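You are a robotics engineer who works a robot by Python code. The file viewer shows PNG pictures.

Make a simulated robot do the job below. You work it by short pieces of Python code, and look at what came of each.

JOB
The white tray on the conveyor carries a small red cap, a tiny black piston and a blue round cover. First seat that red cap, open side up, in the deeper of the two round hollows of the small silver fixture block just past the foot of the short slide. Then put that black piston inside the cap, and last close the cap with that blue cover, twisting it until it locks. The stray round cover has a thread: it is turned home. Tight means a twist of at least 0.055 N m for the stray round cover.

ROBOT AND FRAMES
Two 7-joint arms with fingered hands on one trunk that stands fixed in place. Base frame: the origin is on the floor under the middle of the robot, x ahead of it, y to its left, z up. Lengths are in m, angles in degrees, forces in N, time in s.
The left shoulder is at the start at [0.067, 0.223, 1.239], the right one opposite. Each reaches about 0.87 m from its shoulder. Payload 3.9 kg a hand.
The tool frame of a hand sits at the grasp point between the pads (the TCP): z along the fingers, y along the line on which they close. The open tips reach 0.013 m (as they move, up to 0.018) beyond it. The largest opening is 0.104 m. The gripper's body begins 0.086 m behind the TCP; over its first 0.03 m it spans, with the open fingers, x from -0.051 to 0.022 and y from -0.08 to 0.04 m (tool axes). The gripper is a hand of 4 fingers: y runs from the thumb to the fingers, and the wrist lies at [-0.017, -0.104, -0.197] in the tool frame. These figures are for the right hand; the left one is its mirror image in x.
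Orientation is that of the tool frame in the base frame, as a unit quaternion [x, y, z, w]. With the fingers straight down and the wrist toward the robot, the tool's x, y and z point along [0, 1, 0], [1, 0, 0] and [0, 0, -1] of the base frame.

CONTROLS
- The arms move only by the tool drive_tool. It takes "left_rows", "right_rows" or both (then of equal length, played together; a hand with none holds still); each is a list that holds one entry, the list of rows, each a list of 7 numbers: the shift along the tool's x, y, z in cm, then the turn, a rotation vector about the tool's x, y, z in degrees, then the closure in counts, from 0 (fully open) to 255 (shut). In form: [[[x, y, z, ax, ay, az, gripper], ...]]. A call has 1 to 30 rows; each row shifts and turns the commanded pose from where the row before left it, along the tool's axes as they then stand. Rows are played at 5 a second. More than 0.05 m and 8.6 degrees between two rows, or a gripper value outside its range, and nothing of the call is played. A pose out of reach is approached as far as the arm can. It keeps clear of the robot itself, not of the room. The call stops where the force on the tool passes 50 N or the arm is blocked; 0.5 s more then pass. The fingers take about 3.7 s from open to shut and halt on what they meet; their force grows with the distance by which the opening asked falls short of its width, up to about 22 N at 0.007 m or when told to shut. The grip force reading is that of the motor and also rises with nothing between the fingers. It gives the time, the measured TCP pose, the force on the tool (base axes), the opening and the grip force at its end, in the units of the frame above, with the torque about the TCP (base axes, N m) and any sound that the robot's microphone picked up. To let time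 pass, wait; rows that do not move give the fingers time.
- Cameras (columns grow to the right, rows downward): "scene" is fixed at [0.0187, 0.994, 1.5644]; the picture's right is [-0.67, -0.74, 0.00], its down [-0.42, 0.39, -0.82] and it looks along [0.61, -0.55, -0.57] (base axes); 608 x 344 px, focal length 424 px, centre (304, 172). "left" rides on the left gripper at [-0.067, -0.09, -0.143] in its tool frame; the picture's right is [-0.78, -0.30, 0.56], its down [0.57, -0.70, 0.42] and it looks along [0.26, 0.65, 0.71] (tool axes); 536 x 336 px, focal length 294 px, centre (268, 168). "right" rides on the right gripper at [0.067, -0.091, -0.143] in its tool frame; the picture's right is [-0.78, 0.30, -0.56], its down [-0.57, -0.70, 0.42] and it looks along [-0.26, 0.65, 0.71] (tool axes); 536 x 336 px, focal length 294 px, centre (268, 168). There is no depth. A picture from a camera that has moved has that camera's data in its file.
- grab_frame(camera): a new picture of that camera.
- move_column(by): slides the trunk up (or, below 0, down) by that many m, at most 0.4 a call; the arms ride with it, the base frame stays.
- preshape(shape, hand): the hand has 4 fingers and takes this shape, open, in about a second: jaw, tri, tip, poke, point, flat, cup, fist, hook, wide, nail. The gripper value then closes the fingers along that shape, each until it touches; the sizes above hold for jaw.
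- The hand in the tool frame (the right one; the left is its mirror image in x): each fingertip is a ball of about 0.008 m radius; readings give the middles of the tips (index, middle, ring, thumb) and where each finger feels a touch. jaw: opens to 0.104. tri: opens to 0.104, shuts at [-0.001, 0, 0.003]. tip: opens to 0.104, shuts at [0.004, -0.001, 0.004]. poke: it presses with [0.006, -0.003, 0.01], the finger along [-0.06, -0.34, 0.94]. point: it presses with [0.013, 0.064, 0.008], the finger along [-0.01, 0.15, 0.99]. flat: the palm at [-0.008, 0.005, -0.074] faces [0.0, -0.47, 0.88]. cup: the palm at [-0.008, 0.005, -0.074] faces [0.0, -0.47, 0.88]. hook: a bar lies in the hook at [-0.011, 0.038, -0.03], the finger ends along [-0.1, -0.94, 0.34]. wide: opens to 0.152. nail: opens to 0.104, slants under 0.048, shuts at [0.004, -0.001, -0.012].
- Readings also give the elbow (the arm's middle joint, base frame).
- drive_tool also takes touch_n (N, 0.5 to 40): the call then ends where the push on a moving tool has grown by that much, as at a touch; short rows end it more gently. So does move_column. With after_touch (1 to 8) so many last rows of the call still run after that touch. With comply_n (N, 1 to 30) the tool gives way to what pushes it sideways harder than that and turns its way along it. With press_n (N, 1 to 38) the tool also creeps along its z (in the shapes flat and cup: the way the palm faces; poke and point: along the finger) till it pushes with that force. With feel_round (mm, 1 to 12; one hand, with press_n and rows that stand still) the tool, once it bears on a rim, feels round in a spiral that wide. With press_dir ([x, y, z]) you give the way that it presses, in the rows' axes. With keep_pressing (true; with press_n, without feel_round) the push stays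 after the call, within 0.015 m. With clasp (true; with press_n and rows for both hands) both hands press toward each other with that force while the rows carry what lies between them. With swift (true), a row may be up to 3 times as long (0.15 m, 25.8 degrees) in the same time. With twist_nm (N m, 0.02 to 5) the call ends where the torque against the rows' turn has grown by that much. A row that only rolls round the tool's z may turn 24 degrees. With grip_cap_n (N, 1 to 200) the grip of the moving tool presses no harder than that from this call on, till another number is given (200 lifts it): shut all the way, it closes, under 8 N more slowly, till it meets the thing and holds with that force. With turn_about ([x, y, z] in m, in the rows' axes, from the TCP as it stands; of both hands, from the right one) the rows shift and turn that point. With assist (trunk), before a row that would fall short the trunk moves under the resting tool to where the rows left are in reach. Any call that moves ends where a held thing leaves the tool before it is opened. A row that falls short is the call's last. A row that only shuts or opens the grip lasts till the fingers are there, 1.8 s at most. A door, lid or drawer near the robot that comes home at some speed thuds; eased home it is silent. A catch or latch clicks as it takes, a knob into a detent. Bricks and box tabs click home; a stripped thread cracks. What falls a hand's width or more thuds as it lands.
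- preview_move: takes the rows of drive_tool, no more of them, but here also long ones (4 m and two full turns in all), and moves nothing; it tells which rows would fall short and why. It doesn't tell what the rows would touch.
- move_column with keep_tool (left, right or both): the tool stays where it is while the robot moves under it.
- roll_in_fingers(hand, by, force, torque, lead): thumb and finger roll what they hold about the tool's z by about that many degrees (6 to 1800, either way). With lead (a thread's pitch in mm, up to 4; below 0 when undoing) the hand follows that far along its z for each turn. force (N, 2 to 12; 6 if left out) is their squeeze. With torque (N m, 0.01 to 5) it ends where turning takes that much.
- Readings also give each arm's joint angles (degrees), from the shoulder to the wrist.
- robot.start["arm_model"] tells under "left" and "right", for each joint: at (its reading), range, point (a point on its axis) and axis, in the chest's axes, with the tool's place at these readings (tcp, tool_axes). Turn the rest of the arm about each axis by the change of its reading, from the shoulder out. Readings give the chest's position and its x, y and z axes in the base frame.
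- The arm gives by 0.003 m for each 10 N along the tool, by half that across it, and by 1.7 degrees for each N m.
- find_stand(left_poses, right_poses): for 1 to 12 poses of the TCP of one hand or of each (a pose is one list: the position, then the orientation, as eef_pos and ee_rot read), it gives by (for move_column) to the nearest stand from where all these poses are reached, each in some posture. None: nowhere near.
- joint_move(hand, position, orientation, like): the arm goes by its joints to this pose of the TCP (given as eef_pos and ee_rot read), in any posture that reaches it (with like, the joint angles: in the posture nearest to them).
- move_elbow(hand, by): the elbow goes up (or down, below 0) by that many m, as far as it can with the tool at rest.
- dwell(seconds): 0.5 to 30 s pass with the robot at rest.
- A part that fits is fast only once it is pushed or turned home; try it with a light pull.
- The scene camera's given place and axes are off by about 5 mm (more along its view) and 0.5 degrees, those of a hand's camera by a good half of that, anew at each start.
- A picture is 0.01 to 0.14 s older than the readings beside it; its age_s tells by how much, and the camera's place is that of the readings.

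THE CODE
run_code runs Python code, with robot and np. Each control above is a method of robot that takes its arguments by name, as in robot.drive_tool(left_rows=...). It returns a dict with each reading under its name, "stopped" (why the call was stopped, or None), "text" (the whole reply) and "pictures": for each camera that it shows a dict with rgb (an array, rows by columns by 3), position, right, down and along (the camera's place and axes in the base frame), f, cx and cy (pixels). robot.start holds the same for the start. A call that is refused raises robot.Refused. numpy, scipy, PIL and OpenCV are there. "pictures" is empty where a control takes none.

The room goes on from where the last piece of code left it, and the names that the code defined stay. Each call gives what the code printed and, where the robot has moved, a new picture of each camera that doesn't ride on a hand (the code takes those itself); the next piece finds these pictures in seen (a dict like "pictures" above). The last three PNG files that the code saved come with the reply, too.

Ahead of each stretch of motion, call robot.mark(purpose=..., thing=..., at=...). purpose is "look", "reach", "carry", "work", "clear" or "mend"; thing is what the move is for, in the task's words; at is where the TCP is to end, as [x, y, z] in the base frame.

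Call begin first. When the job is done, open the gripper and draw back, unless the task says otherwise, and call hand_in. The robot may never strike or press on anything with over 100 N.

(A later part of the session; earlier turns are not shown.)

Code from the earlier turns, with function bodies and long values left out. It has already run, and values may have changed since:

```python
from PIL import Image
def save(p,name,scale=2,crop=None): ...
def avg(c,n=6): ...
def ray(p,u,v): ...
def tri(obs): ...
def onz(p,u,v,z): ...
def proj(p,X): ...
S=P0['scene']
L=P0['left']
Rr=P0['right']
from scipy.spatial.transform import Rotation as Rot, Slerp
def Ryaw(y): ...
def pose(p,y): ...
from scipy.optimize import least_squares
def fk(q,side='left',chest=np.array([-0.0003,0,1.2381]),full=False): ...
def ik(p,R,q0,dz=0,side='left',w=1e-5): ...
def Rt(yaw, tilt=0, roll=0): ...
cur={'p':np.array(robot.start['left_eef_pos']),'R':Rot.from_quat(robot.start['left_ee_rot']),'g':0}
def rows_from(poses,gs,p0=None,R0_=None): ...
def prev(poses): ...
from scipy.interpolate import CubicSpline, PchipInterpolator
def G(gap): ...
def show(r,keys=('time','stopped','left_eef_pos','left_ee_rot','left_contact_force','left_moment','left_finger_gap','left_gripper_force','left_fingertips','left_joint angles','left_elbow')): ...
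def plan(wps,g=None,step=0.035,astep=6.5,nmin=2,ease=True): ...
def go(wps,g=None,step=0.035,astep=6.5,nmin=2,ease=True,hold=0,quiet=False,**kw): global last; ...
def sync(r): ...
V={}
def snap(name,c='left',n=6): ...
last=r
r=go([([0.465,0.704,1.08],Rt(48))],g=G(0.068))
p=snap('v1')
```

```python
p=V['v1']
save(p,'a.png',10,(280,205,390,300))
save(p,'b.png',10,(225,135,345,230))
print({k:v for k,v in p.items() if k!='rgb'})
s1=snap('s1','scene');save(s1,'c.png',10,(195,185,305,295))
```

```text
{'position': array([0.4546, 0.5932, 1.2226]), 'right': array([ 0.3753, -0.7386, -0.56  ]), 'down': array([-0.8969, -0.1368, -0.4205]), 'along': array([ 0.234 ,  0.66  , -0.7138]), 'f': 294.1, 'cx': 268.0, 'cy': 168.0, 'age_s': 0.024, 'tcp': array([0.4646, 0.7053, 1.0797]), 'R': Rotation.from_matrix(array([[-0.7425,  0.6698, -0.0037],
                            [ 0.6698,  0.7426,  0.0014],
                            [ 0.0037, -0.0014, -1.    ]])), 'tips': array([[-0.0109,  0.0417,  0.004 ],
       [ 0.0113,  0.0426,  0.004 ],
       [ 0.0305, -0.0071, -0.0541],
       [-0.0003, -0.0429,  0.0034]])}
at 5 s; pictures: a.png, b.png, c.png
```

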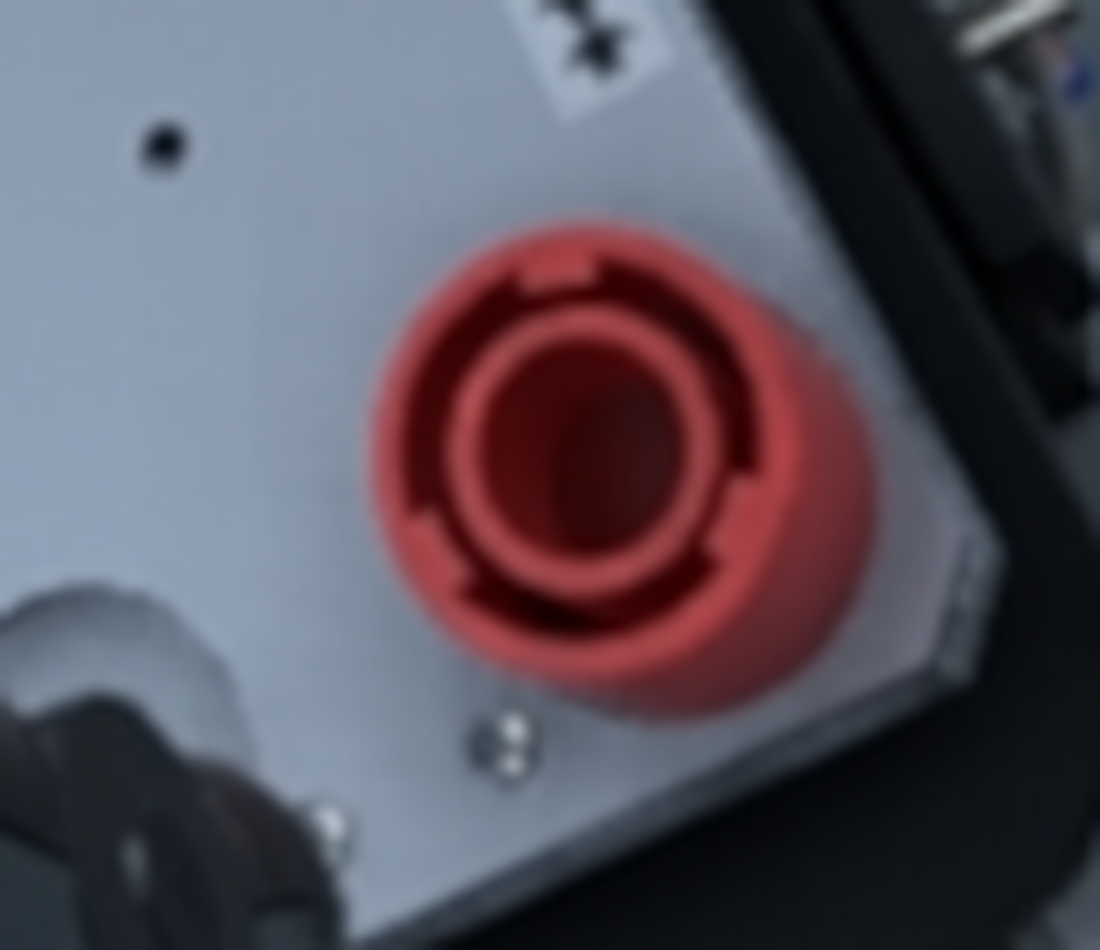

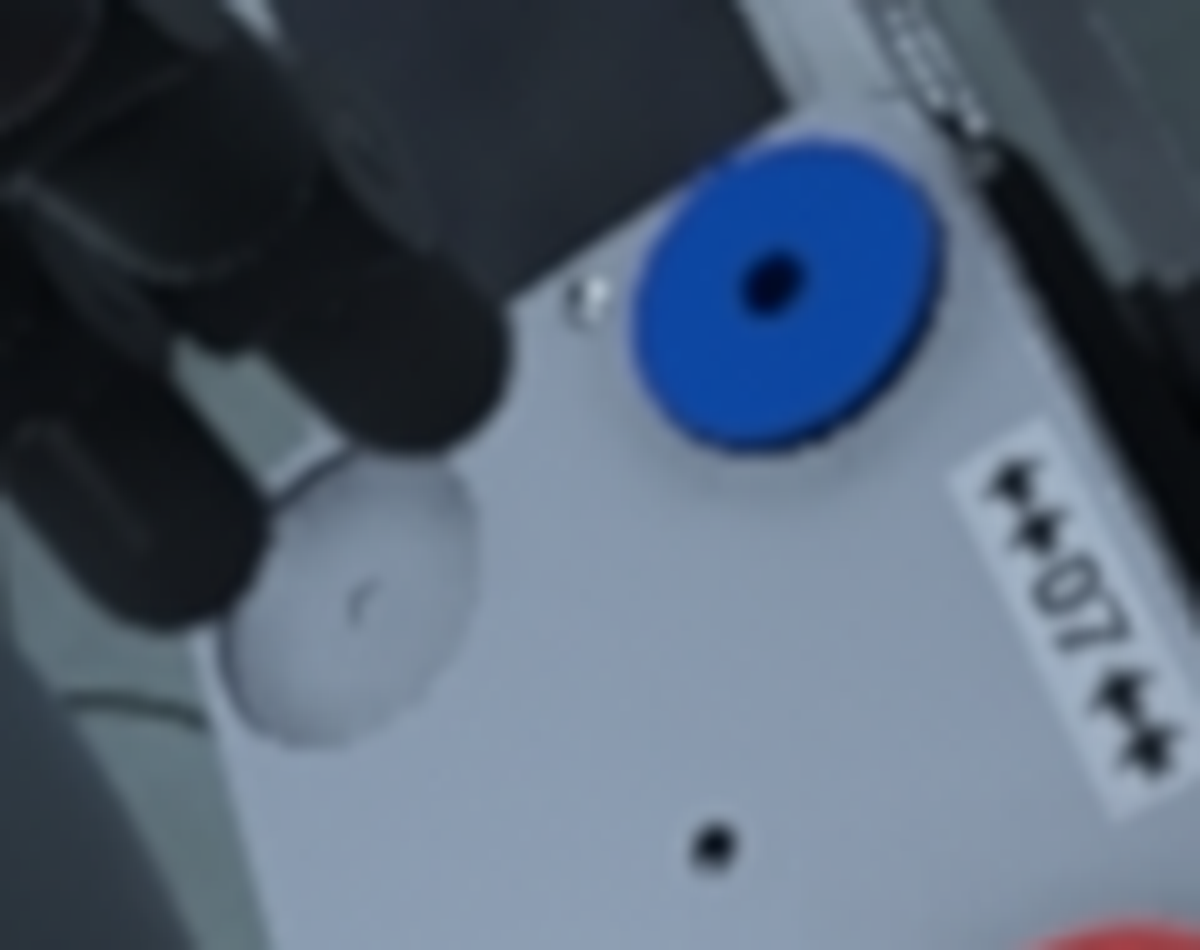

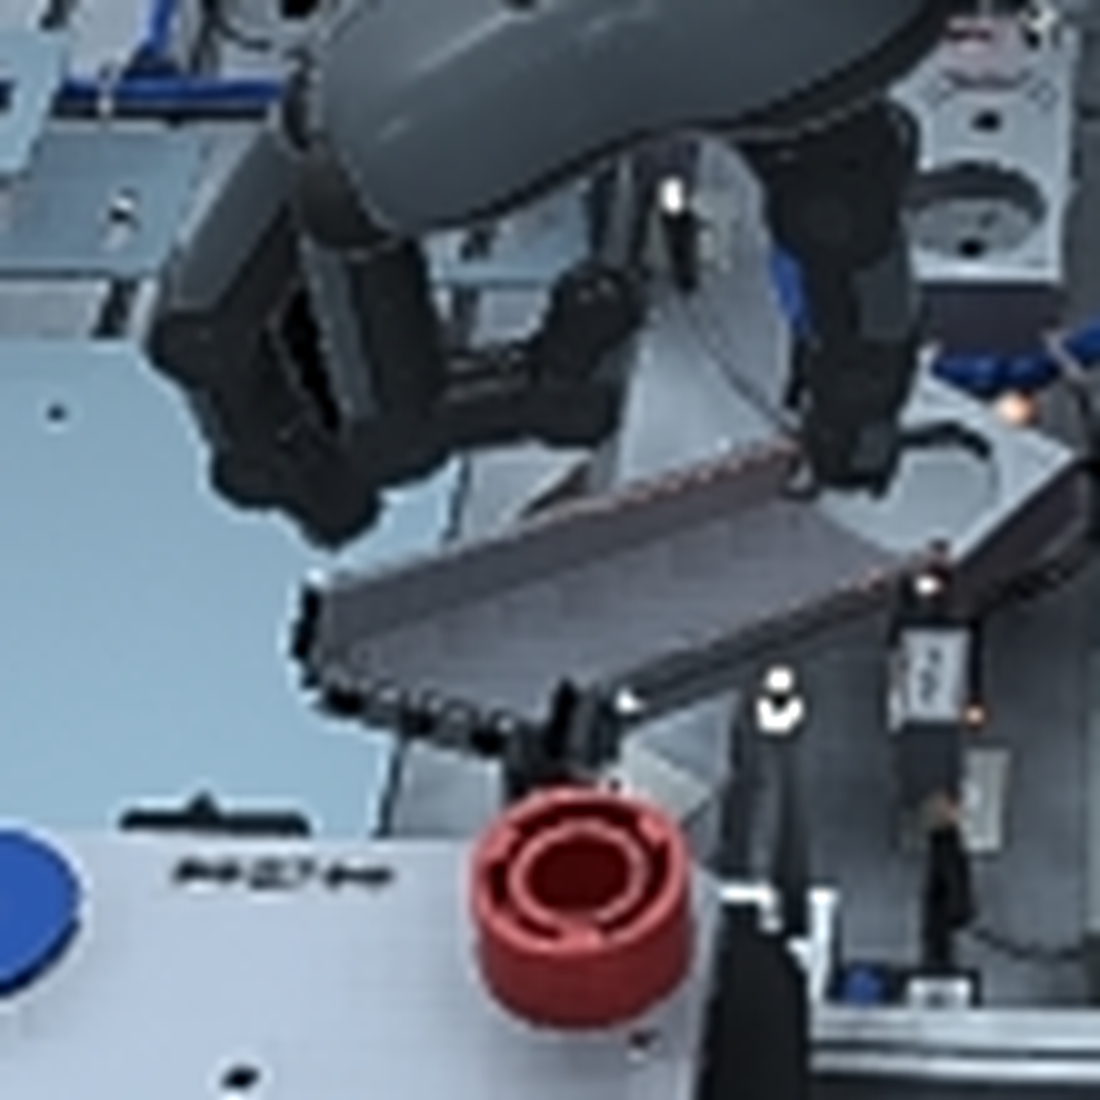

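```python
import cv2
def blob(p,u,v,r=3.0,sign=-1):
    g=p['rgb'].astype(float).mean(2)
    for it in range(4):
        yy,xx=np.mgrid[0:g.shape[0],0:g.shape[1]];d=np.hypot(xx+.5-u,yy+.5-v)
        bg=np.median(g[(d>r)&(d<r+1.5)]);w=np.clip(sign*(g-bg),0,None)*(d<=r);w=np.clip(w-0.25*w.max(),0,None)
        u,v=(w*(xx+.5)).sum()/w.sum(),(w*(yy+.5)).sum()/w.sum()
    return float(u),float(v)
V['S']=S;V['L']=L;V['Rr']=Rr
L['tcp']=np.array(robot.start['left_eef_pos']);L['R']=Rot.from_quat(robot.start['left_ee_rot'])
CAM={'S':'scene','s1':'scene','Rr':'right'}
OBS={}
def add(name,view,u,v,r=None):
    if r: 
        u2,v2=blob(V[view],u,v,r);print(name,view,round(u2-u,2),round(v2-v,2));u,v=u2,v2
    OBS.setdefault(name,{})[view]=(u,v)
add('tc','S',219,292.8,3);add('tc','v1',296.4,219.6,4)
add('covh','S',191.9,275.8,3.5);add('covh','v1',302.3,163.5,4.5)
add('cap','S',253.1,272.2);add('cap','v1',338.3,250.2)
add('pocket','S',182.3,308.6);add('pocket','v1',261.6,195.5);add('pocket','L',201.5,317.3)
add('h1','S',159.1,263.8,2.5);add('h1','v1',993/2.5,217/2.5,3.5)
add('h2','S',186.9,264.6,2.5);add('h2','v1',1052/2.5,278/2.5,3)
add('h3','S',439/2.5,564/2.5,2.5);add('h3','v1',1192/2.5,82/2.5,4);add('h3','v0',602/2.5,405/2.5);del OBS['h3']['v0'];add('h3','L',640/2.5,428/2.5,2.5)
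add('h4','S',501/2.5,565/2.5,2.5);add('h4','v1',1278/2.5,134/2.5,3.5);add('h4','L',683/2.5,433/2.5,2.5)
add('floor','S',292.1,209.7);add('floor','Rr',28.2,117.0,3.5);add('floor','L',359.5,156.3,2.5);add('floor','v0',872/2.5,362/2.5,2.5)
add('sh','S',293.7,197.0,2.5);add('sh','Rr',57.9,115.6,3.5);add('sh','L',363.7,138.2,2.5);add('sh','v0',886/2.5,313/2.5,2.5)
add('rim','S',292.1,205.9);add('rim','Rr',27.8,112.9);add('rim','L',358.1,154.0)
for k,o in OBS.items(): print(k,tri([(V[w],*uv) for w,uv in o.items()]))
p=V['v1']
print(proj(p,p['tcp']+p['R'].apply(p['tips'])))
p=V['v0']
print(proj(p,p['tcp']+p['R'].apply(p['tips'])))
def bright(p,gam=0.5):
    q=dict(p);q['rgb']=(255*(p['rgb']/255.)**gam).astype(np.uint8);return q
save(bright(V['v0']),'a.png',10,(195,110,295,200))
save(bright(V['v1']),'b.png',10,(240,246,340,336))
```

```text
tc S 0.07 0.13
tc v1 0.09 0.05
covh S -0.03 0.05
covh v1 -0.06 -0.05
h1 S 0.06 0.08
h1 v1 -0.01 0.33
h2 S 0.02 0.08
h2 v1 -0.04 0.17
h3 S -0.03 -0.04
h3 v1 0.27 0.21
h3 L -0.03 -0.05
h4 S 0.28 0.4
h4 v1 0.12 0.46
h4 L 0.3 0.36
floor Rr 0.11 0.14
floor L -0.07 -0.08
floor v0 1.7 -0.78
sh S 0.07 0.14
sh Rr 0.06 0.08
sh L 0.07 0.13
sh v0 0.66 -0.35
tc (array([0.4896, 0.7726, 0.9536]), [0.0013, 0.0013])
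covh (array([0.5533, 0.7896, 0.958 ]), [0.0012, 0.0012])
cap (array([0.4728, 0.7079, 0.9725]), [0.001, 0.001])
pocket (array([0.5054, 0.8371, 0.9511]), [0.001, 0.0014, 0.0014])
h1 (array([0.772 , 0.7769, 0.8059]), [0.001, 0.001])
h2 (array([0.725 , 0.7293, 0.8059]), [0.0009, 0.0009])
h3 (array([0.8669, 0.6824, 0.807 ]), [0.0011, 0.0004, 0.0008])
h4 (array([0.8198, 0.6349, 0.8066]), [0.001, 0.0005, 0.0005])
floor (array([0.7045, 0.4171, 0.8095]), [0.0021, 0.0029, 0.0019, 0.0026])
sh (array([0.7341, 0.3849, 0.8186]), [0.0022, 0.0028, 0.0019, 0.0025])
rim (array([0.7039, 0.4161, 0.8231]), [0.0013, 0.0017, 0.0026])
[[267.0084 170.8294]
 [242.7617 187.5245]
 [163.8175 240.5306]
 [298.4302 297.1891]]
[[260.0448 151.632 ]
 [237.1608 167.9696]
 [169.0236 240.5583]
 [308.6927 330.7743]]
at 5 s; pictures: a.png, b.png
```

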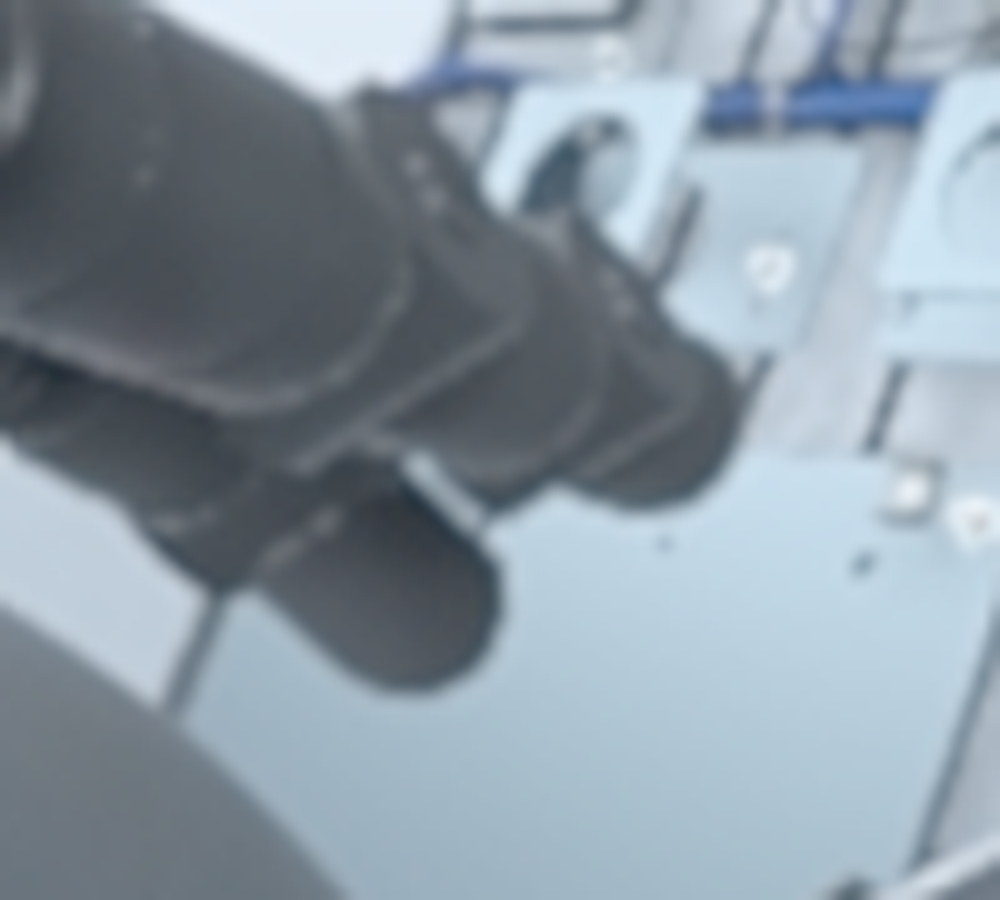

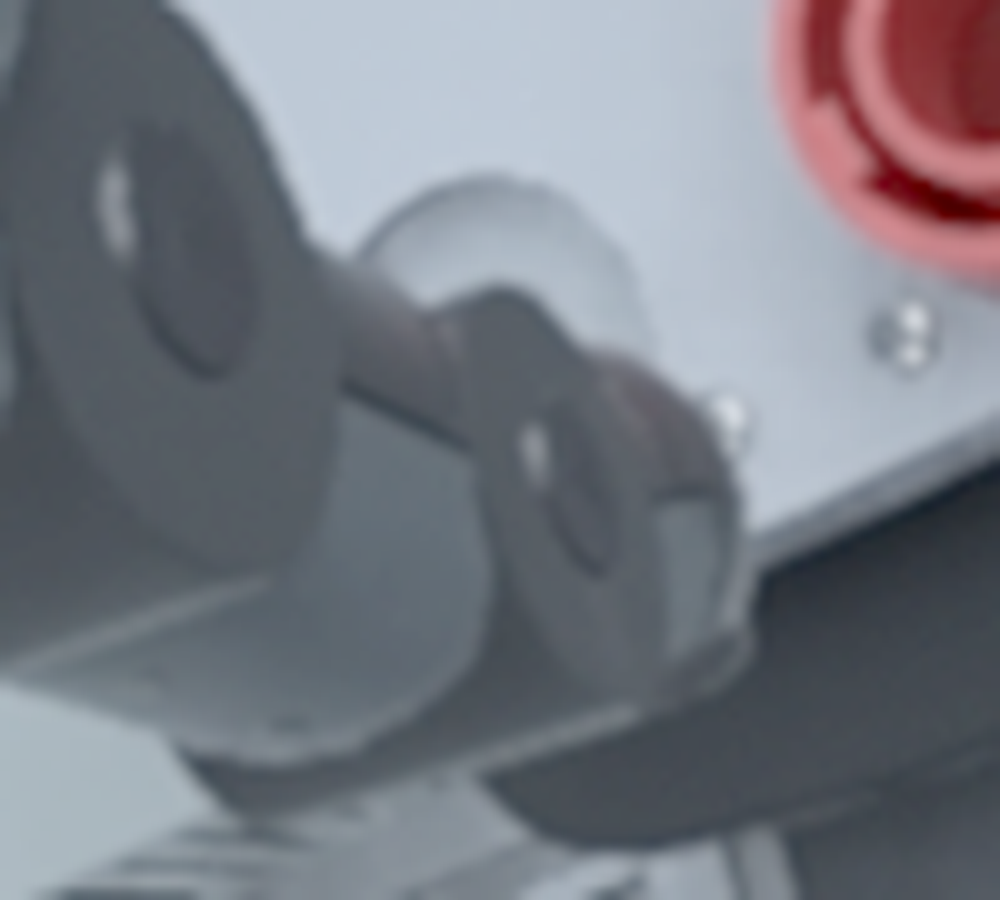

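```python
TIPOBS=[('v0',0,259.3,151.6),('v0',1,236.0,169.6),('v1',0,266.3,170.4),('v1',1,242,188.3),('v1',3,298.6,296.8)]
CAL={'scene':np.zeros(6),'left':np.zeros(6),'right':np.zeros(6)}
def camof(w): return CAM.get(w,'scene' if w.startswith('s') else 'right' if w.startswith('r') else 'left')
def corr(w,cal=None):
    p=V[w];c=(cal or CAL)[camof(w)]
    M=np.array([p['right'],p['down'],p['along']]).T
    q=dict(p);q['position']=p['position']+M@c[:3];M2=M@Rot.from_rotvec(c[3:]).as_matrix()
    q['right'],q['down'],q['along']=M2.T;return q
def BA(verbose=True):
    global CAL,PT
    names=[k for k in OBS if len(OBS[k])>1]
    x0=np.r_[np.zeros(18),np.concatenate([tri([(V[w],*uv) for w,uv in OBS[k].items()])[0] for k in names])]
    sg=np.r_[.004,.004,.007,[np.radians(.5)]*3,[.0025,.0025,.004],[np.radians(.3)]*3,[.0025,.0025,.004],[np.radians(.3)]*3]
    def f(x,pr=False):
        cal={'scene':x[:6],'left':x[6:12],'right':x[12:18]};C={w:corr(w,cal) for w in V};res=[x[:18]/sg]
        for i,k in enumerate(names):
            X=x[18+3*i:21+3*i];es={}
            for w,uv in OBS[k].items():
                e=proj(C[w],X)-uv;res.append(e/0.25);es[w]=e.round(2).tolist()
            if pr: print(k,X,es)
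        for w,i,u,v in TIPOBS:
            e=proj(C[w],V[w]['tcp']+V[w]['R'].apply(V[w]['tips'][i]))-(u,v);res.append(e/1.0)
            if pr: print('tip',w,i,e)
        return np.concatenate(res)
    s=least_squares(f,x0,x_scale=1e-3,loss='soft_l1')
    x=s.x;CAL={'scene':x[:6],'left':x[6:12],'right':x[12:18]};PT={k:x[18+3*i:21+3*i] for i,k in enumerate(names)}
    if verbose: f(x,True)
    print(CAL)
    cov=np.linalg.inv(s.jac.T@s.jac);print('sd left',np.sqrt(np.diag(cov))[6:12],'sd pt0',np.sqrt(np.diag(cov))[18:21])
BA()
from PIL import ImageDraw
def circ(c,r,n=72,R=None):
    t=np.linspace(0,2*np.pi,n);d=np.c_[r*np.cos(t),r*np.sin(t),0*t]
    return np.array(c)+(d if R is None else R.apply(d))
def overlay(w,name,curves,crop,scale=10,gam=1):
    p=corr(w);im=Image.fromarray(bright(p,gam)['rgb']).crop(crop);im=im.resize((im.width*scale,im.height*scale),Image.BICUBIC);d=ImageDraw.Draw(im)
    cols=['yellow','lime','cyan','magenta','white','orange']
    for i,c in enumerate(curves):
        uv=(proj(p,np.atleast_2d(c))-crop[:2])*scale
        for u,v in uv: d.ellipse([u-1.5,v-1.5,u+1.5,v+1.5],fill=cols[i%6])
    im.save(name)
c=PT['cap'];zt=PT['tc'][2]
cs=[circ(c,.02),circ(c,.01),circ([c[0],c[1],zt],.02),circ(c,.0168)]
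overlay('v1','a.png',cs,(305,215,380,290),12);overlay('S','b.png',cs,(233,255,275,297),20)
```

```text
tc [0.4918 0.775  0.9507] {'S': [-0.16, -0.08], 'v1': [0.03, 0.09]}
covh [0.5563 0.792  0.9552] {'S': [-0.12, -0.1], 'v1': [0.03, 0.09]}
cap [0.4743 0.7097 0.9696] {'S': [0.05, 0.02], 'v1': [-0.01, -0.02]}
pocket [0.5088 0.8395 0.9471] {'S': [0.19, 0.12], 'v1': [-0.09, -0.18], 'L': [0.08, -0.02]}
h1 [0.7796 0.7788 0.7999] {'S': [-0.02, -0.02], 'v1': [0.0, 0.02]}
h2 [0.7317 0.7307 0.7995] {'S': [0.06, 0.06], 'v1': [-0.02, -0.05]}
h3 [0.8766 0.6824 0.7994] {'S': [-0.05, -0.01], 'v1': [0.06, 0.01], 'L': [-0.05, 0.1]}
h4 [0.829  0.6342 0.7984] {'S': [-0.01, -0.07], 'v1': [-0.04, 0.01], 'L': [0.08, -0.03]}
floor [0.707  0.4165 0.8063] {'S': [-0.03, 0.03], 'Rr': [0.01, -0.17], 'L': [0.04, 0.28], 'v0': [0.16, -0.15]}
sh [0.7366 0.384  0.8158] {'S': [-0.01, 0.04], 'Rr': [-0.02, 0.03], 'L': [-0.12, 0.08], 'v0': [0.09, -0.16]}
rim [0.7061 0.4163 0.8204] {'S': [0.11, 0.02], 'Rr': [0.01, 0.12], 'L': [-0.38, -0.04]}
tip v0 0 [0.0637 0.2529]
tip v0 1 [ 0.4541 -1.3295]
tip v1 0 [0.0643 0.607 ]
tip v1 1 [ 0.0853 -0.5002]
tip v1 3 [-0.498   0.5663]
{'scene': array([-0.0005, -0.0004, -0.0041, -0.0022, -0.0009,  0.008 ]), 'left': array([-0.0001,  0.0009,  0.0003,  0.0048,  0.0028,  0.0011]), 'right': array([-0.0002, -0.0003,  0.0001,  0.0007, -0.0004,  0.0009])}
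sd left [0.0005 0.0005 0.0013 0.0021 0.0022 0.0026] sd pt0 [0.0005 0.0014 0.0019]
at 5 s; pictures: a.png, b.png
```

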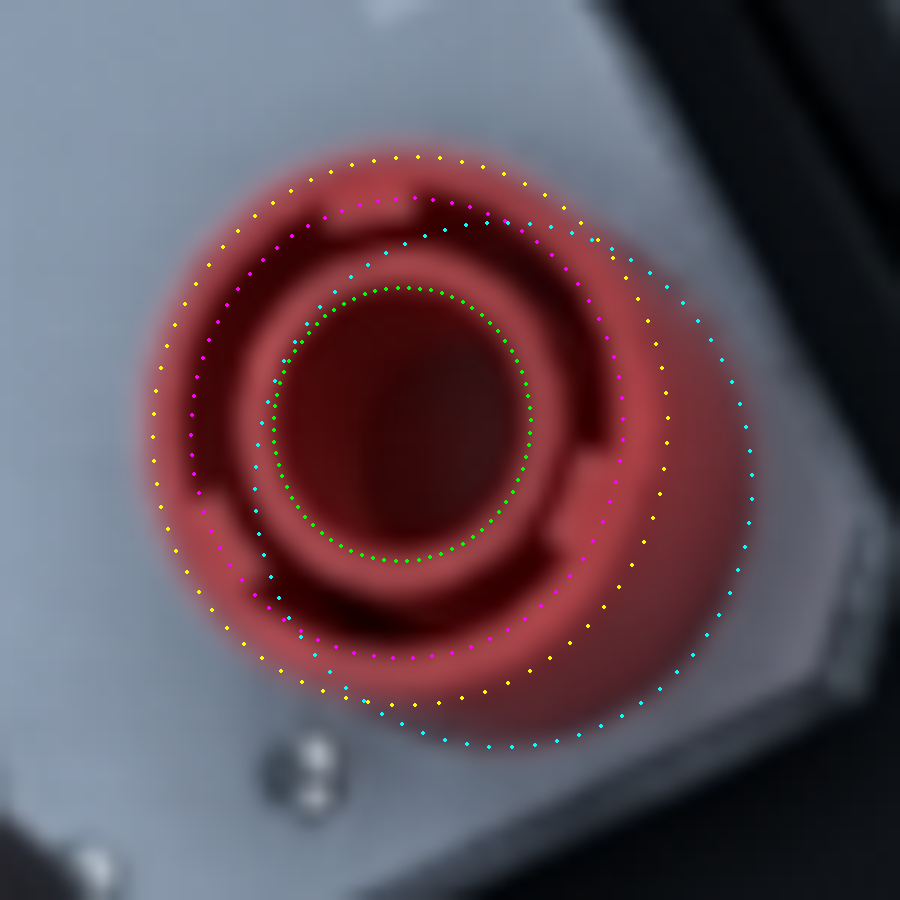

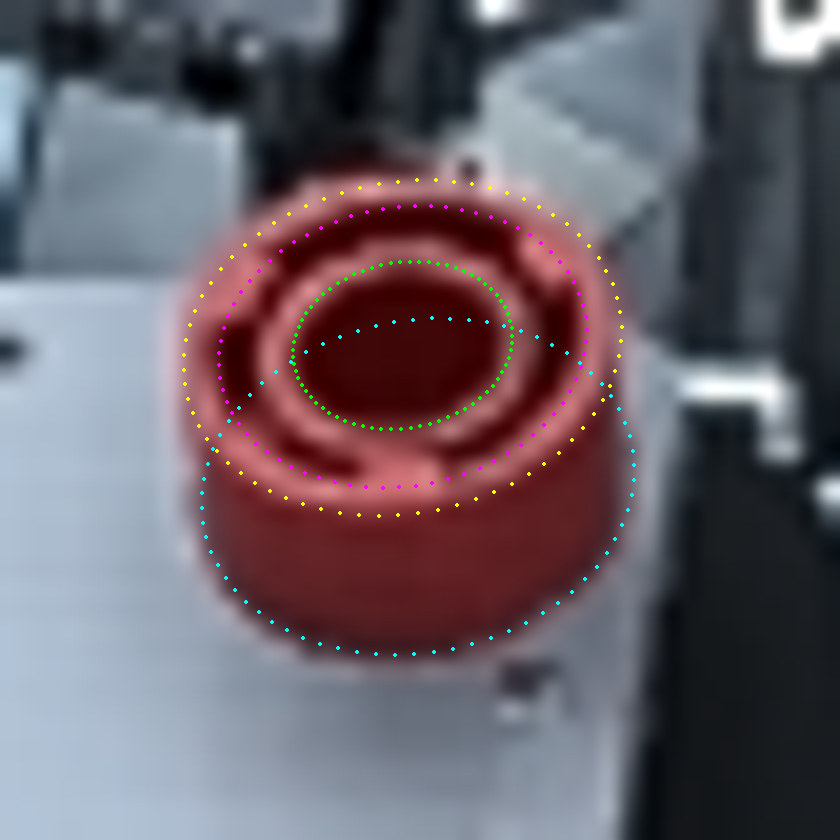

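```python
def off(): return np.array(last['left_eef_pos'])-cur['p']
capc=np.array([0.4743,0.7097,0.972]);Rc=Rt(48)
tg=capc-Rc.apply([0,0.001,0]);tg[2]=0.997
robot.mark(purpose='reach',thing='red cap',at=[float(tg[0]),float(tg[1]),0.9715])
r=go([(tg-off(),Rc)],g=G(0.058),step=0.025)
p=snap('v2');save(p,'a.png',2.5)
cs=[circ(capc,.02),circ(PT['cap'],.01),circ([capc[0],capc[1],zt],.02),circ(capc,.0168),PT['tc'],PT['covh'],p['tcp']+p['R'].apply(p['tips'])]
overlay('v2','b.png',cs,(220,150,350,300),7)
```

```text
5 rows
time: 6.3
left_eef_pos: [0.4739, 0.7073, 0.9968]
left_ee_rot: [0.359, 0.933, 0.0, -0.002]
left_contact_force: [1.0, 0.4, -0.4]
left_moment: [-0.02, -0.02, 0.01]
left_finger_gap: 0.0579
left_gripper_force: 0.0
left_shape: tri
left_fingertips: [[-0.0094, 0.0357, 0.0048], [0.0106, 0.0374, 0.0038], [0.0305, -0.0071, -0.0541], [0.0002, -0.0378, 0.0034]]
left_joint angles: [-11.1, 80.7, 16.9, 88.0, 56.1, -67.9, 43.6]
left_elbow: [0.0725, 0.5136, 1.1382]
left joints allow a turn about the tool's z of: [80.0, -100.0]
chest position: [-0.0003, 0.0009, 1.1785]
at 6 s; pictures: scene, a.png, b.png
```

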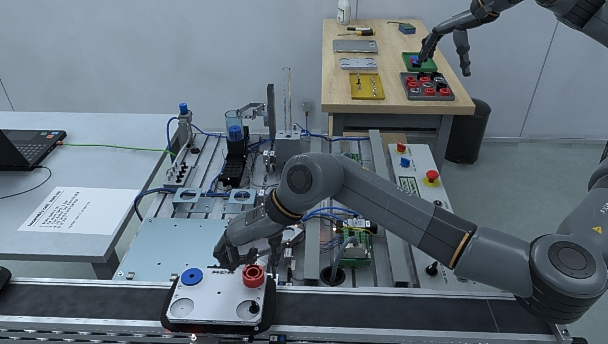

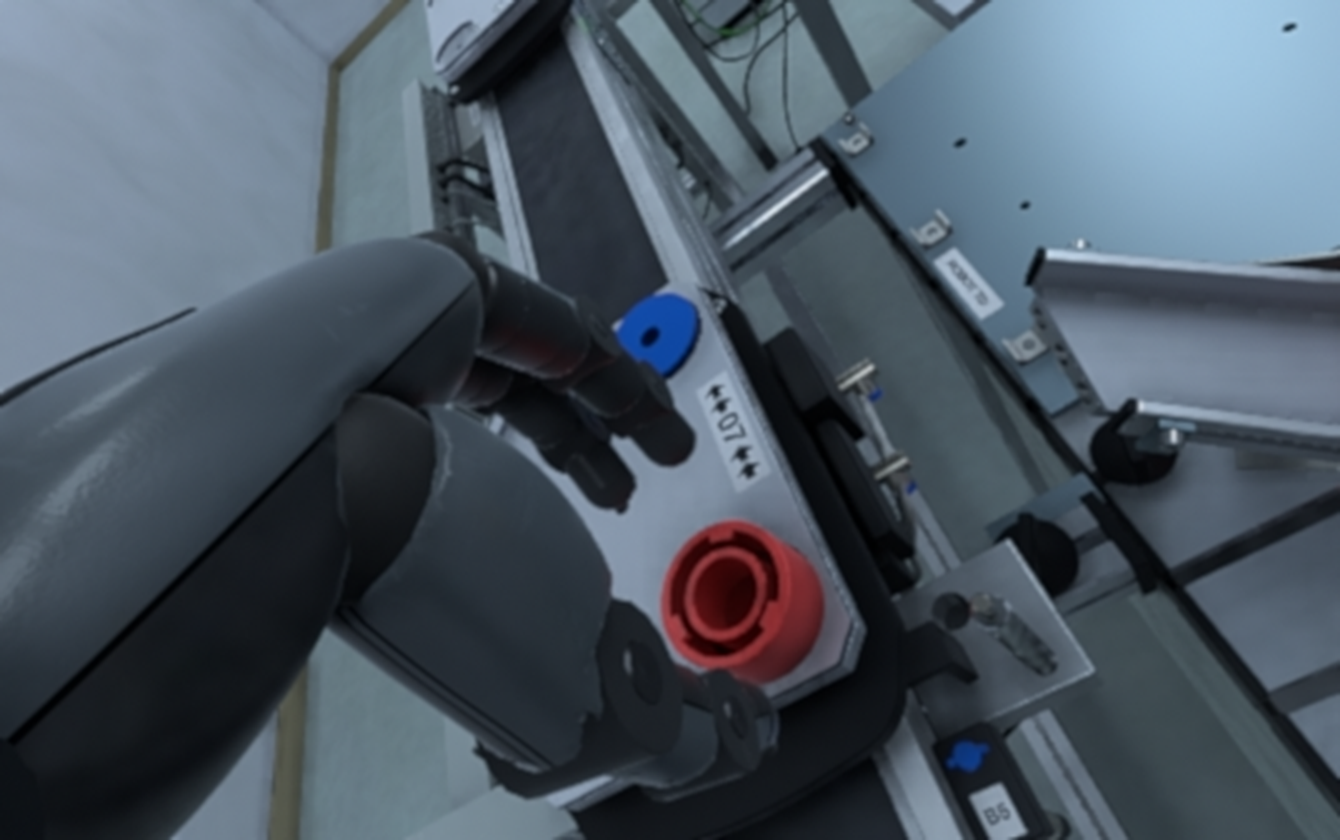

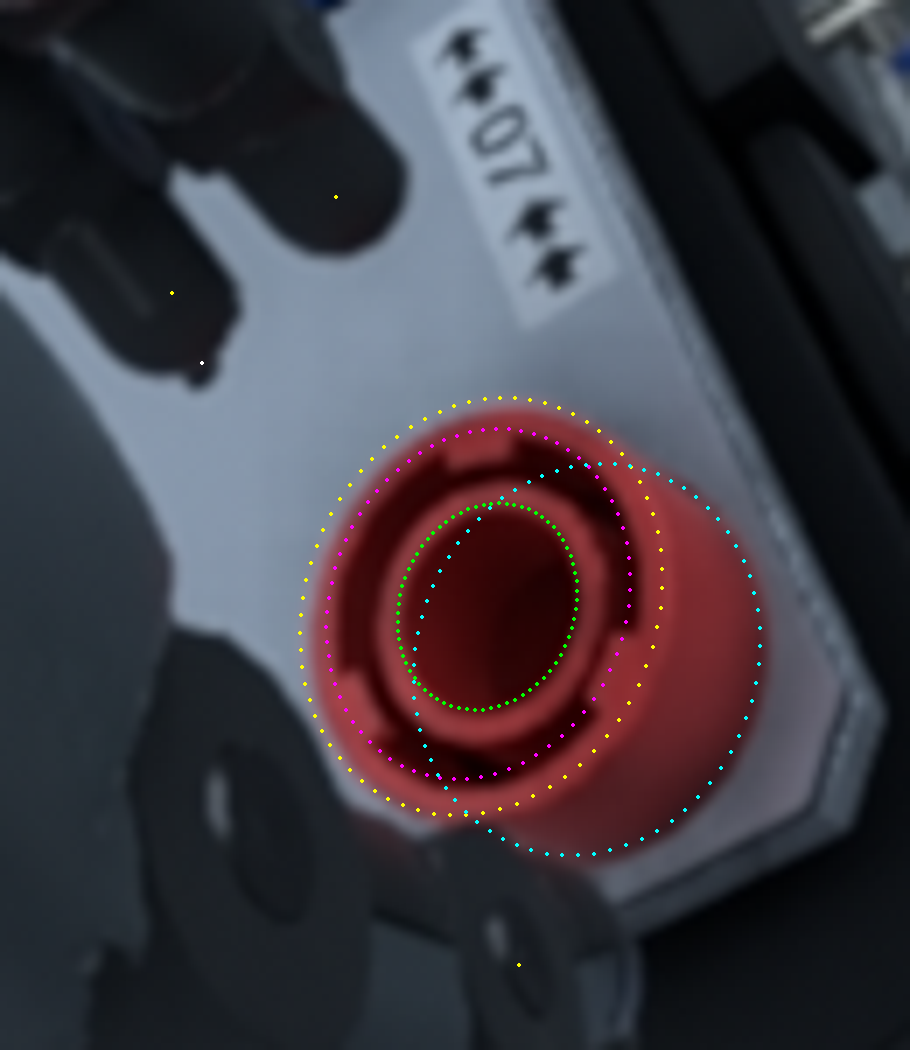

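```python
from scipy.ndimage import map_coordinates, gaussian_filter1d
r=robot.grab_frame(camera='left');print(r.keys());print(r['text'])
def edgefit(w,c,rad,fn,sign,arcs=[(0,360)],win=2.5,fixr=False,n=120,it=3,ret=False):
    p=corr(w);img=fn(p['rgb'].astype(float));c=np.array(c,float)
    t=np.radians(np.concatenate([np.arange(a,b,360/n) for a,b in arcs]));e=np.c_[np.cos(t),np.sin(t),0*t]
    for k in range(it):
        uv=proj(p,c+rad*e);tn=proj(p,c+rad*np.c_[np.cos(t+.01),np.sin(t+.01),0*t])-uv
        nr=np.c_[tn[:,1],-tn[:,0]];nr/=np.linalg.norm(nr,axis=1)[:,None];nr*=np.sign(((proj(p,c+1.1*rad*e)-uv)*nr).sum(1))[:,None]
        s=np.arange(-win-1,win+1.01,.1);pts=[]
        for a,b in zip(uv,nr):
            q=a+s[:,None]*b;pr=map_coordinates(img,[q[:,1]-.5,q[:,0]-.5],order=3,mode='nearest',prefilter=False)
            g=sign*gaussian_filter1d(pr,4,order=1);g[np.abs(s)>win]=-1e9;pts.append(a+s[g.argmax()]*b)
        W=np.array([onz(p,u,v,c[2]) for u,v in pts])
        f=lambda x:(np.hypot(W[:,0]-x[0],W[:,1]-x[1])-(rad if fixr else x[2]))/1.5e-4
        so=least_squares(f,[c[0],c[1],rad],loss='cauchy',x_scale=1e-3);c[:2]=so.x[:2]
        if not fixr: rad=so.x[2]
    print(w,'c',c,'r %.4f'%rad,'med res mm %.2f'%(np.median(np.abs(so.fun))*.15),'px',proj(p,c))
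    return c,rad,proj(p,c)
Rch=lambda a:a[...,0];gray=lambda a:a.mean(2);redn=lambda a:a[...,0]-a[...,1];Gch=lambda a:a[...,1]
for w in ['S','v1','v2']:
    c,rad,uv=edgefit(w,PT['cap'],.0098,Rch,1,win=1.5 if w=='S' else 2.5);add('cap',w,*uv)
    c,rad,uv=edgefit(w,capc-[0,0,.001],.0168,Rch,1,win=1 if w=='S' else 2);add('capo',w,*uv)
add('covh','v2',650/2.5,337/2.5,5);add('h1','v2',960/2.5,143/2.5,4);add('h2','v2',1025/2.5,205/2.5,3.5);add('h4','v2',1289/2.5,27/2.5,4)
TIPOBS+=[('v2',0,220+338/7,150+188/7)]
BA()
```

```text
dict_keys(['stopped', 'text', 'taken', 'pictures'])
taken
S c [0.4742 0.7105 0.9696] r 0.0091 med res mm 0.11 px [252.8521 272.484 ]
S c [0.4741 0.7105 0.971 ] r 0.0166 med res mm 0.17 px [252.8021 271.9641]
v1 c [0.4746 0.71   0.9696] r 0.0097 med res mm 0.02 px [338.0592 249.7243]
v1 c [0.4746 0.71   0.971 ] r 0.0167 med res mm 0.08 px [337.4722 249.4035]
v2 c [0.474  0.7091 0.9696] r 0.0099 med res mm 0.06 px [289.8076 237.0773]
v2 c [0.474 0.709 0.971] r 0.0169 med res mm 0.08 px [288.8012 236.566 ]
covh v2 0.11 -0.01
h1 v2 0.07 0.05
h2 v2 0.05 0.29
h4 v2 0.21 0.2
tc [0.4917 0.7755 0.9493] {'S': [-0.18, -0.09], 'v1': [0.03, 0.1]}
covh [0.5563 0.7921 0.9537] {'S': [-0.19, -0.13], 'v1': [0.09, 0.09], 'v2': [-0.04, 0.03]}
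cap [0.4741 0.7108 0.9675] {'S': [0.01, 0.06], 'v1': [0.07, 0.34], 'v2': [-0.05, -0.23]}
pocket [0.5088 0.8398 0.9458] {'S': [0.18, 0.1], 'v1': [-0.12, -0.24], 'L': [0.15, 0.02]}
h1 [0.7787 0.777  0.7986] {'S': [0.01, 0.0], 'v1': [0.2, -0.1], 'v2': [-0.17, 0.08]}
h2 [0.7308 0.7293 0.7981] {'S': [0.08, 0.1], 'v1': [0.21, -0.06], 'v2': [-0.19, -0.01]}
h3 [0.8738 0.6805 0.7993] {'S': [-0.01, 0.02], 'v1': [0.04, 0.06], 'L': [-0.15, -0.06]}
h4 [0.8264 0.6323 0.7986] {'S': [0.06, -0.21], 'v1': [0.24, -0.05], 'L': [0.02, -0.33], 'v2': [-0.42, 0.16]}
floor [0.7034 0.4161 0.8069] {'S': [-0.05, 0.0], 'Rr': [0.02, -0.19], 'L': [0.05, 0.29], 'v0': [0.18, -0.11]}
sh [0.7326 0.3836 0.8164] {'S': [-0.05, 0.03], 'Rr': [-0.05, 0.06], 'L': [-0.12, 0.05], 'v0': [0.1, -0.18]}
rim [0.7025 0.4159 0.8209] {'S': [0.11, 0.0], 'Rr': [0.02, 0.11], 'L': [-0.36, -0.02]}
capo [0.4741 0.7107 0.9689] {'S': [0.01, 0.06], 'v1': [0.08, 0.33], 'v2': [-0.05, -0.23]}
tip v0 0 [-0.1396 -0.0705]
tip v0 1 [ 0.1878 -1.5141]
tip v1 0 [0.0065 0.3476]
tip v1 1 [-0.0395 -0.6139]
tip v1 3 [0.3935 0.7998]
tip v2 0 [-0.2363  1.0318]
{'scene': array([-0.0057,  0.0023, -0.0046, -0.001 ,  0.0061,  0.0097]), 'left': array([-0.0009,  0.0006,  0.0011,  0.0028,  0.0066,  0.0048]), 'right': array([-0.0007,  0.0005, -0.0004, -0.0011, -0.0023, -0.0005])}
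sd left [0.0005 0.0005 0.0013 0.002  0.0024 0.003 ] sd pt0 [0.0005 0.0012 0.0015]
at 6 s; pictures: none, as the robot has not moved
```

```python
def camM(p): return np.array([p['right'],p['down'],p['along']]).T
ms=[(V[w]['R'].inv().apply(V[w]['position']-V[w]['tcp']),V[w]['R'].inv()*Rot.from_matrix(camM(V[w]))) for w in ['L','v0','v1','v2']]
for m in ms: print(m[0],m[1].as_rotvec(degrees=True))
MT=np.mean([m[0] for m in ms],0);MR=Rot.concatenate([m[1] for m in ms]).mean()
def toolof(p):
    R=Rot.from_matrix(camM(p))*MR.inv();return p['position']-R.apply(MT),R
for w in ['L','v0','v1','v2']: print(toolof(V[w])[0],V[w]['tcp'])
capc=np.array([0.4741,0.7104,0.9697])
tg=capc-Rc.apply([0,0.001,0]);tg[2]=0.9692
r=go([(tg,Rc)],step=0.012)
p=snap('v3')
cs=[circ(capc,.02),circ(PT['cap'],.01),circ(capc,.0168),p['tcp']+p['R'].apply(p['tips'])]
overlay('v3','b.png',cs,(210,150,340,300),7)
```

```text
[-0.0669 -0.0903 -0.1424] [ -36.0322  -46.9174 -139.8855]
[-0.0667 -0.0902 -0.142 ] [ -36.1176  -46.8991 -139.8513]
[-0.0671 -0.0901 -0.143 ] [ -36.0705  -46.9525 -139.8221]
[-0.0666 -0.0902 -0.1421] [ -36.1426  -47.0183 -139.7714]
[0.3892 0.4854 1.2709] [0.3894 0.4856 1.271 ]
[0.3886 0.4856 1.211 ] [0.3887 0.4854 1.2114]
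[0.4649 0.7051 1.0803] [0.4646 0.7053 1.0797]
[0.4738 0.7076 0.9967] [0.4739 0.7073 0.9968]
4 rows
time: 7.5
left_eef_pos: [0.4727, 0.7099, 0.9687]
left_ee_rot: [0.359, 0.933, 0.0, -0.001]
left_contact_force: [0.4, 0.5, -0.2]
left_moment: [0.03, 0.01, -0.01]
left_finger_gap: 0.0579
left_gripper_force: 0.0
left_shape: tri
left_fingertips: [[-0.0094, 0.0357, 0.0048], [0.0106, 0.0374, 0.0038], [0.0305, -0.0071, -0.0541], [0.0002, -0.0378, 0.0034]]
left_joint angles: [-11.3, 78.7, 14.7, 87.6, 54.0, -65.4, 44.2]
left_elbow: [0.0696, 0.5064, 1.1277]
left joints allow a turn about the tool's z of: [80.0, -100.0]
chest position: [-0.0004, 0.0009, 1.1785]
at 7 s; pictures: scene, b.png
```

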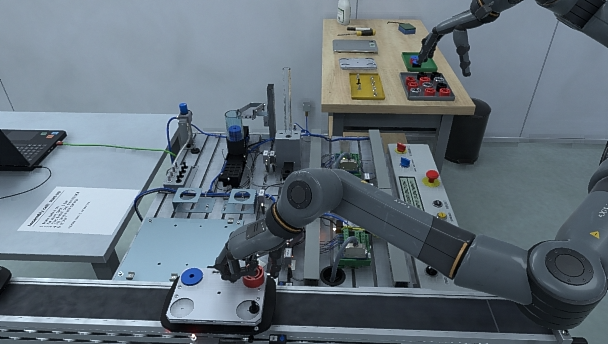

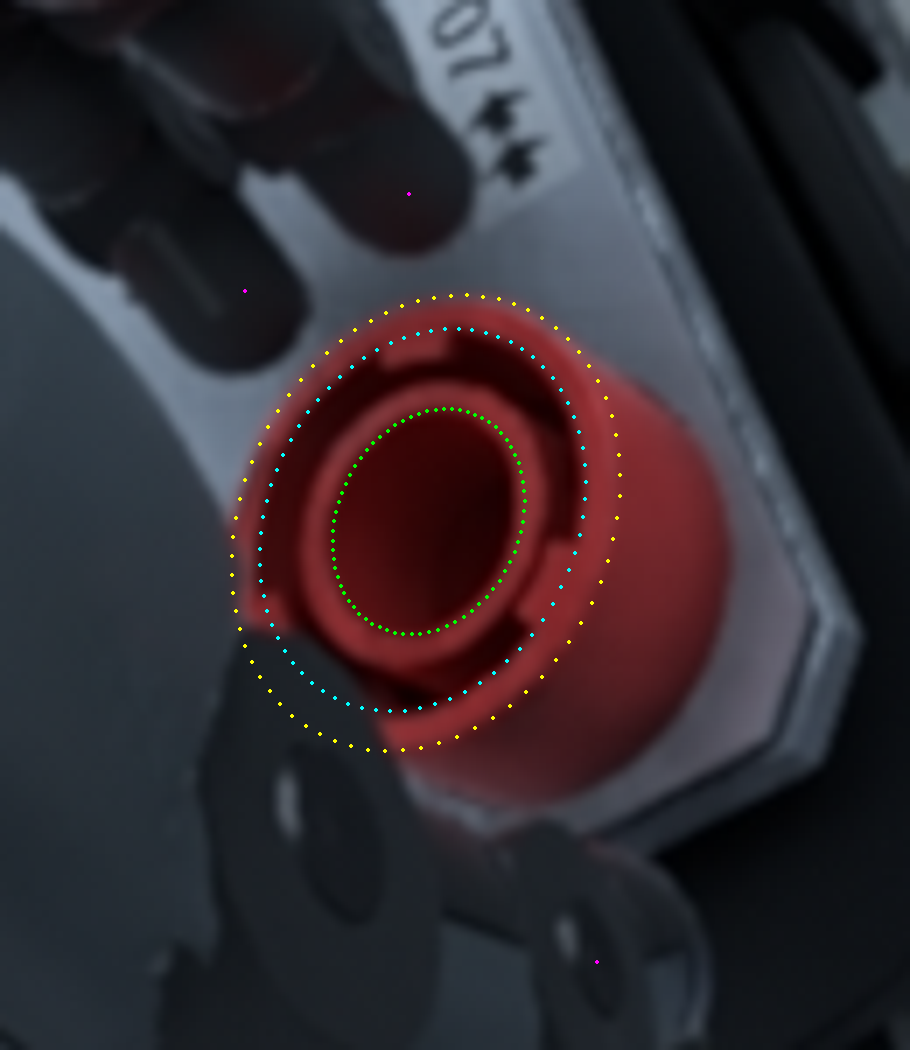

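```python
for w in ['v3']:
    c,rad,uv=edgefit(w,PT['cap'],.0098,Rch,1);add('cap',w,*uv)
def grip(g,n=1,**kw):
    global last
    r=robot.drive_tool(left_rows=[[[0,0,0,0,0,0,float(g)]]*n],**kw);last=r;cur['g']=g;show(r);return r
r=grip(255,3,grip_cap_n=10)
p=snap('v4')
cs=[circ(capc,.02),circ(PT['cap'],.01),circ(capc,.0168),p['tcp']+p['R'].apply(p['tips'])]
overlay('v4','b.png',cs,(210,150,340,300),7)
```

```text
v3 c [0.4738 0.7115 0.9675] r 0.0100 med res mm 0.06 px [269.797  224.3527]
time: 9.4
left_eef_pos: [0.4725, 0.7095, 0.9692]
left_ee_rot: [0.359, 0.933, 0.0, -0.001]
left_contact_force: [0.4, -0.1, 0.2]
left_mean force: [0.51, 0.15, 0.21]
left_moment: [0.02, -0.02, 0.02]
left_finger_gap: 0.0327
left_gripper_force: 9.7
left_shape: tri
left_fingertips: [[-0.01, 0.0235, 0.0043], [0.0108, 0.0227, 0.0038], [0.0296, -0.007, -0.0599], [0.0, -0.0259, 0.0037]]
left_touch: [[-0.007, 0.018, 0.0033], [0.0087, 0.0177, 0.0038], -, [-0.0003, -0.0201, 0.003]]
left_joint angles: [-11.2, 78.7, 14.6, 87.6, 54.0, -65.3, 44.2]
left_elbow: [0.0694, 0.5087, 1.1278]
left joints allow a turn about the tool's z of: [80.0, -100.0]
chest position: [-0.0002, 0.0011, 1.1785]
at 9 s; pictures: scene, b.png
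```

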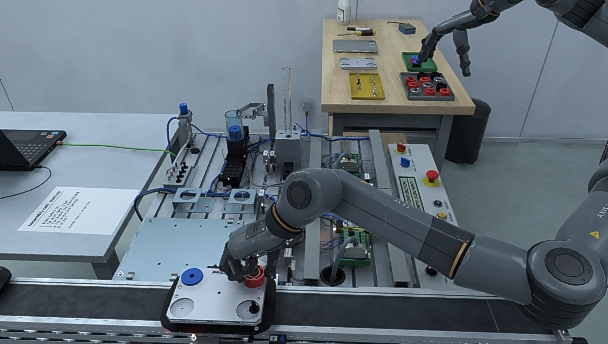

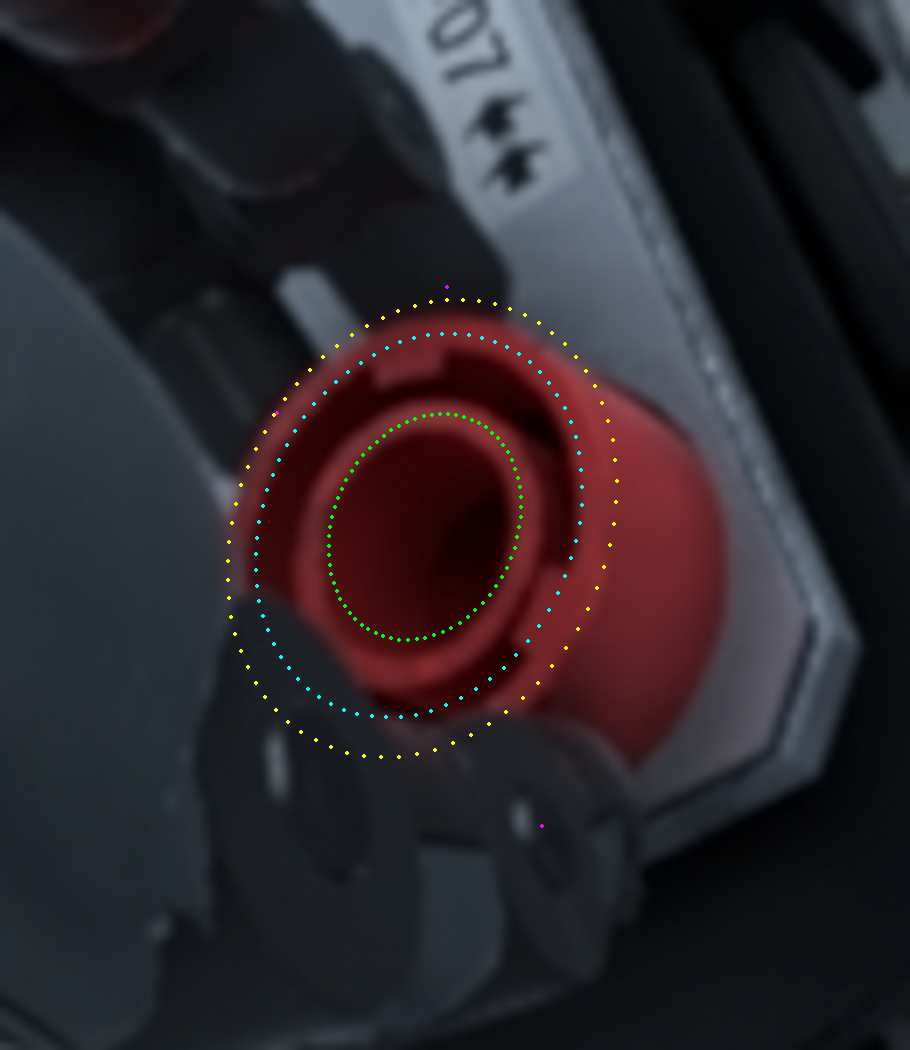

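```python
cS,cR,cL,c1,c2=[corr(w) for w in ['S','Rr','L','v1','v2']]
print('sensor',tri([(cS,261.3,192.7),(cR,97/2.5,167/2.5),(cL,812/2.5,345/2.5)]))
print('duct joint',tri([(cS,308.5,187.6),(cR,218/2.5,329/2.5),(cL,962/2.5,304/2.5)]))
print('slide top',tri([(cS,226.2,243.2),(c1,1078/2.5,347/2.5),(c2,1040/2.5,252/2.5)]))
print('slide foot',tri([(cS,287.5,222.3),(cL,862/2.5,455/2.5)]))
print('magazine',tri([(cS,720/2.5,340/2.5),(cR,426/2.5,212/2.5),(cL,905/2.5,122/2.5)]))
c,rad,uv=edgefit('v4',PT['cap'],.0098,Rch,1,win=4)
P,R=toolof(V['v4']);print('cap in tool',R.inv().apply(c-P))
wps=[(cur['p']+[0,0,.025],Rc),(cur['p']+[.03,-.035,.045],Rt(46)),([.65,.48,.975],Rt(27)),([.703,.416,.895],Rt(20))]
rows,poses,_=plan(wps,step=0.03);print(len(rows));print(np.array([p for p,R in poses]))
print(robot.preview_move(left_rows=[rows])['text'])
q=np.array(last['left_joint angles'])
for p_,R_ in poses+[(np.array([.703,.416,.83]),Rt(20))]:
    q,e,pts=ik(p_,R_,q,-.06,w=1e-4)
print(q,pts)
```

```text
sensor (array([0.7808, 0.4584, 0.8453]), [0.0012, 0.0014, 0.0023])
duct joint (array([0.7338, 0.3256, 0.8213]), [0.0014, 0.0018, 0.0014])
slide top (array([0.6222, 0.6754, 0.9114]), [0.0004, 0.0002, 0.0005])
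slide foot (array([0.6543, 0.475 , 0.8288]), [0.0003, 0.0003])
magazine (array([0.8925, 0.2627, 0.9011]), [0.0007, 0.0014, 0.0013])
v4 c [0.4725 0.711  0.9675] r 0.0100 med res mm 0.09 px [269.0622 227.2193]
cap in tool [0.0009 0.0005 0.0015]
19
[[0.4734 0.7097 0.9831]
 [0.4735 0.7095 0.9955]
 [0.4814 0.7005 1.0058]
 [0.4977 0.6816 1.0134]
 [0.5127 0.6632 1.014 ]
 [0.5286 0.6428 1.0129]
 [0.5458 0.6201 1.0106]
 [0.5639 0.5956 1.0071]
 [0.5824 0.5703 1.0024]
 [0.6007 0.5453 0.9966]
 [0.6183 0.5215 0.99  ]
 [0.6346 0.4997 0.9828]
 [0.6493 0.4808 0.9754]
 [0.6623 0.4647 0.9649]
 [0.6736 0.4508 0.9501]
 [0.6833 0.4391 0.934 ]
 [0.6914 0.4295 0.9186]
 [0.698  0.4218 0.9054]
 [0.703  0.416  0.895 ]]
every row is in reach
left fingertips at the last pose, as now bent (base frame): [[0.729, 0.416, 0.89], [0.721, 0.434, 0.89], [0.686, 0.442, 0.954], [0.679, 0.407, 0.891]]
[ 35.8513  49.9686 -35.0069  72.0465  35.3307 -56.8653  44.9018] [[0.0695 0.1533 1.1782]
 [0.0815 0.2216 1.182 ]
 [0.1243 0.284  1.1393]
 [0.2492 0.4138 1.0422]
 [0.3598 0.4083 1.019 ]
 [0.5991 0.3961 1.0266]
 [0.6302 0.4074 0.9826]]
at 9 s; pictures: scene
```

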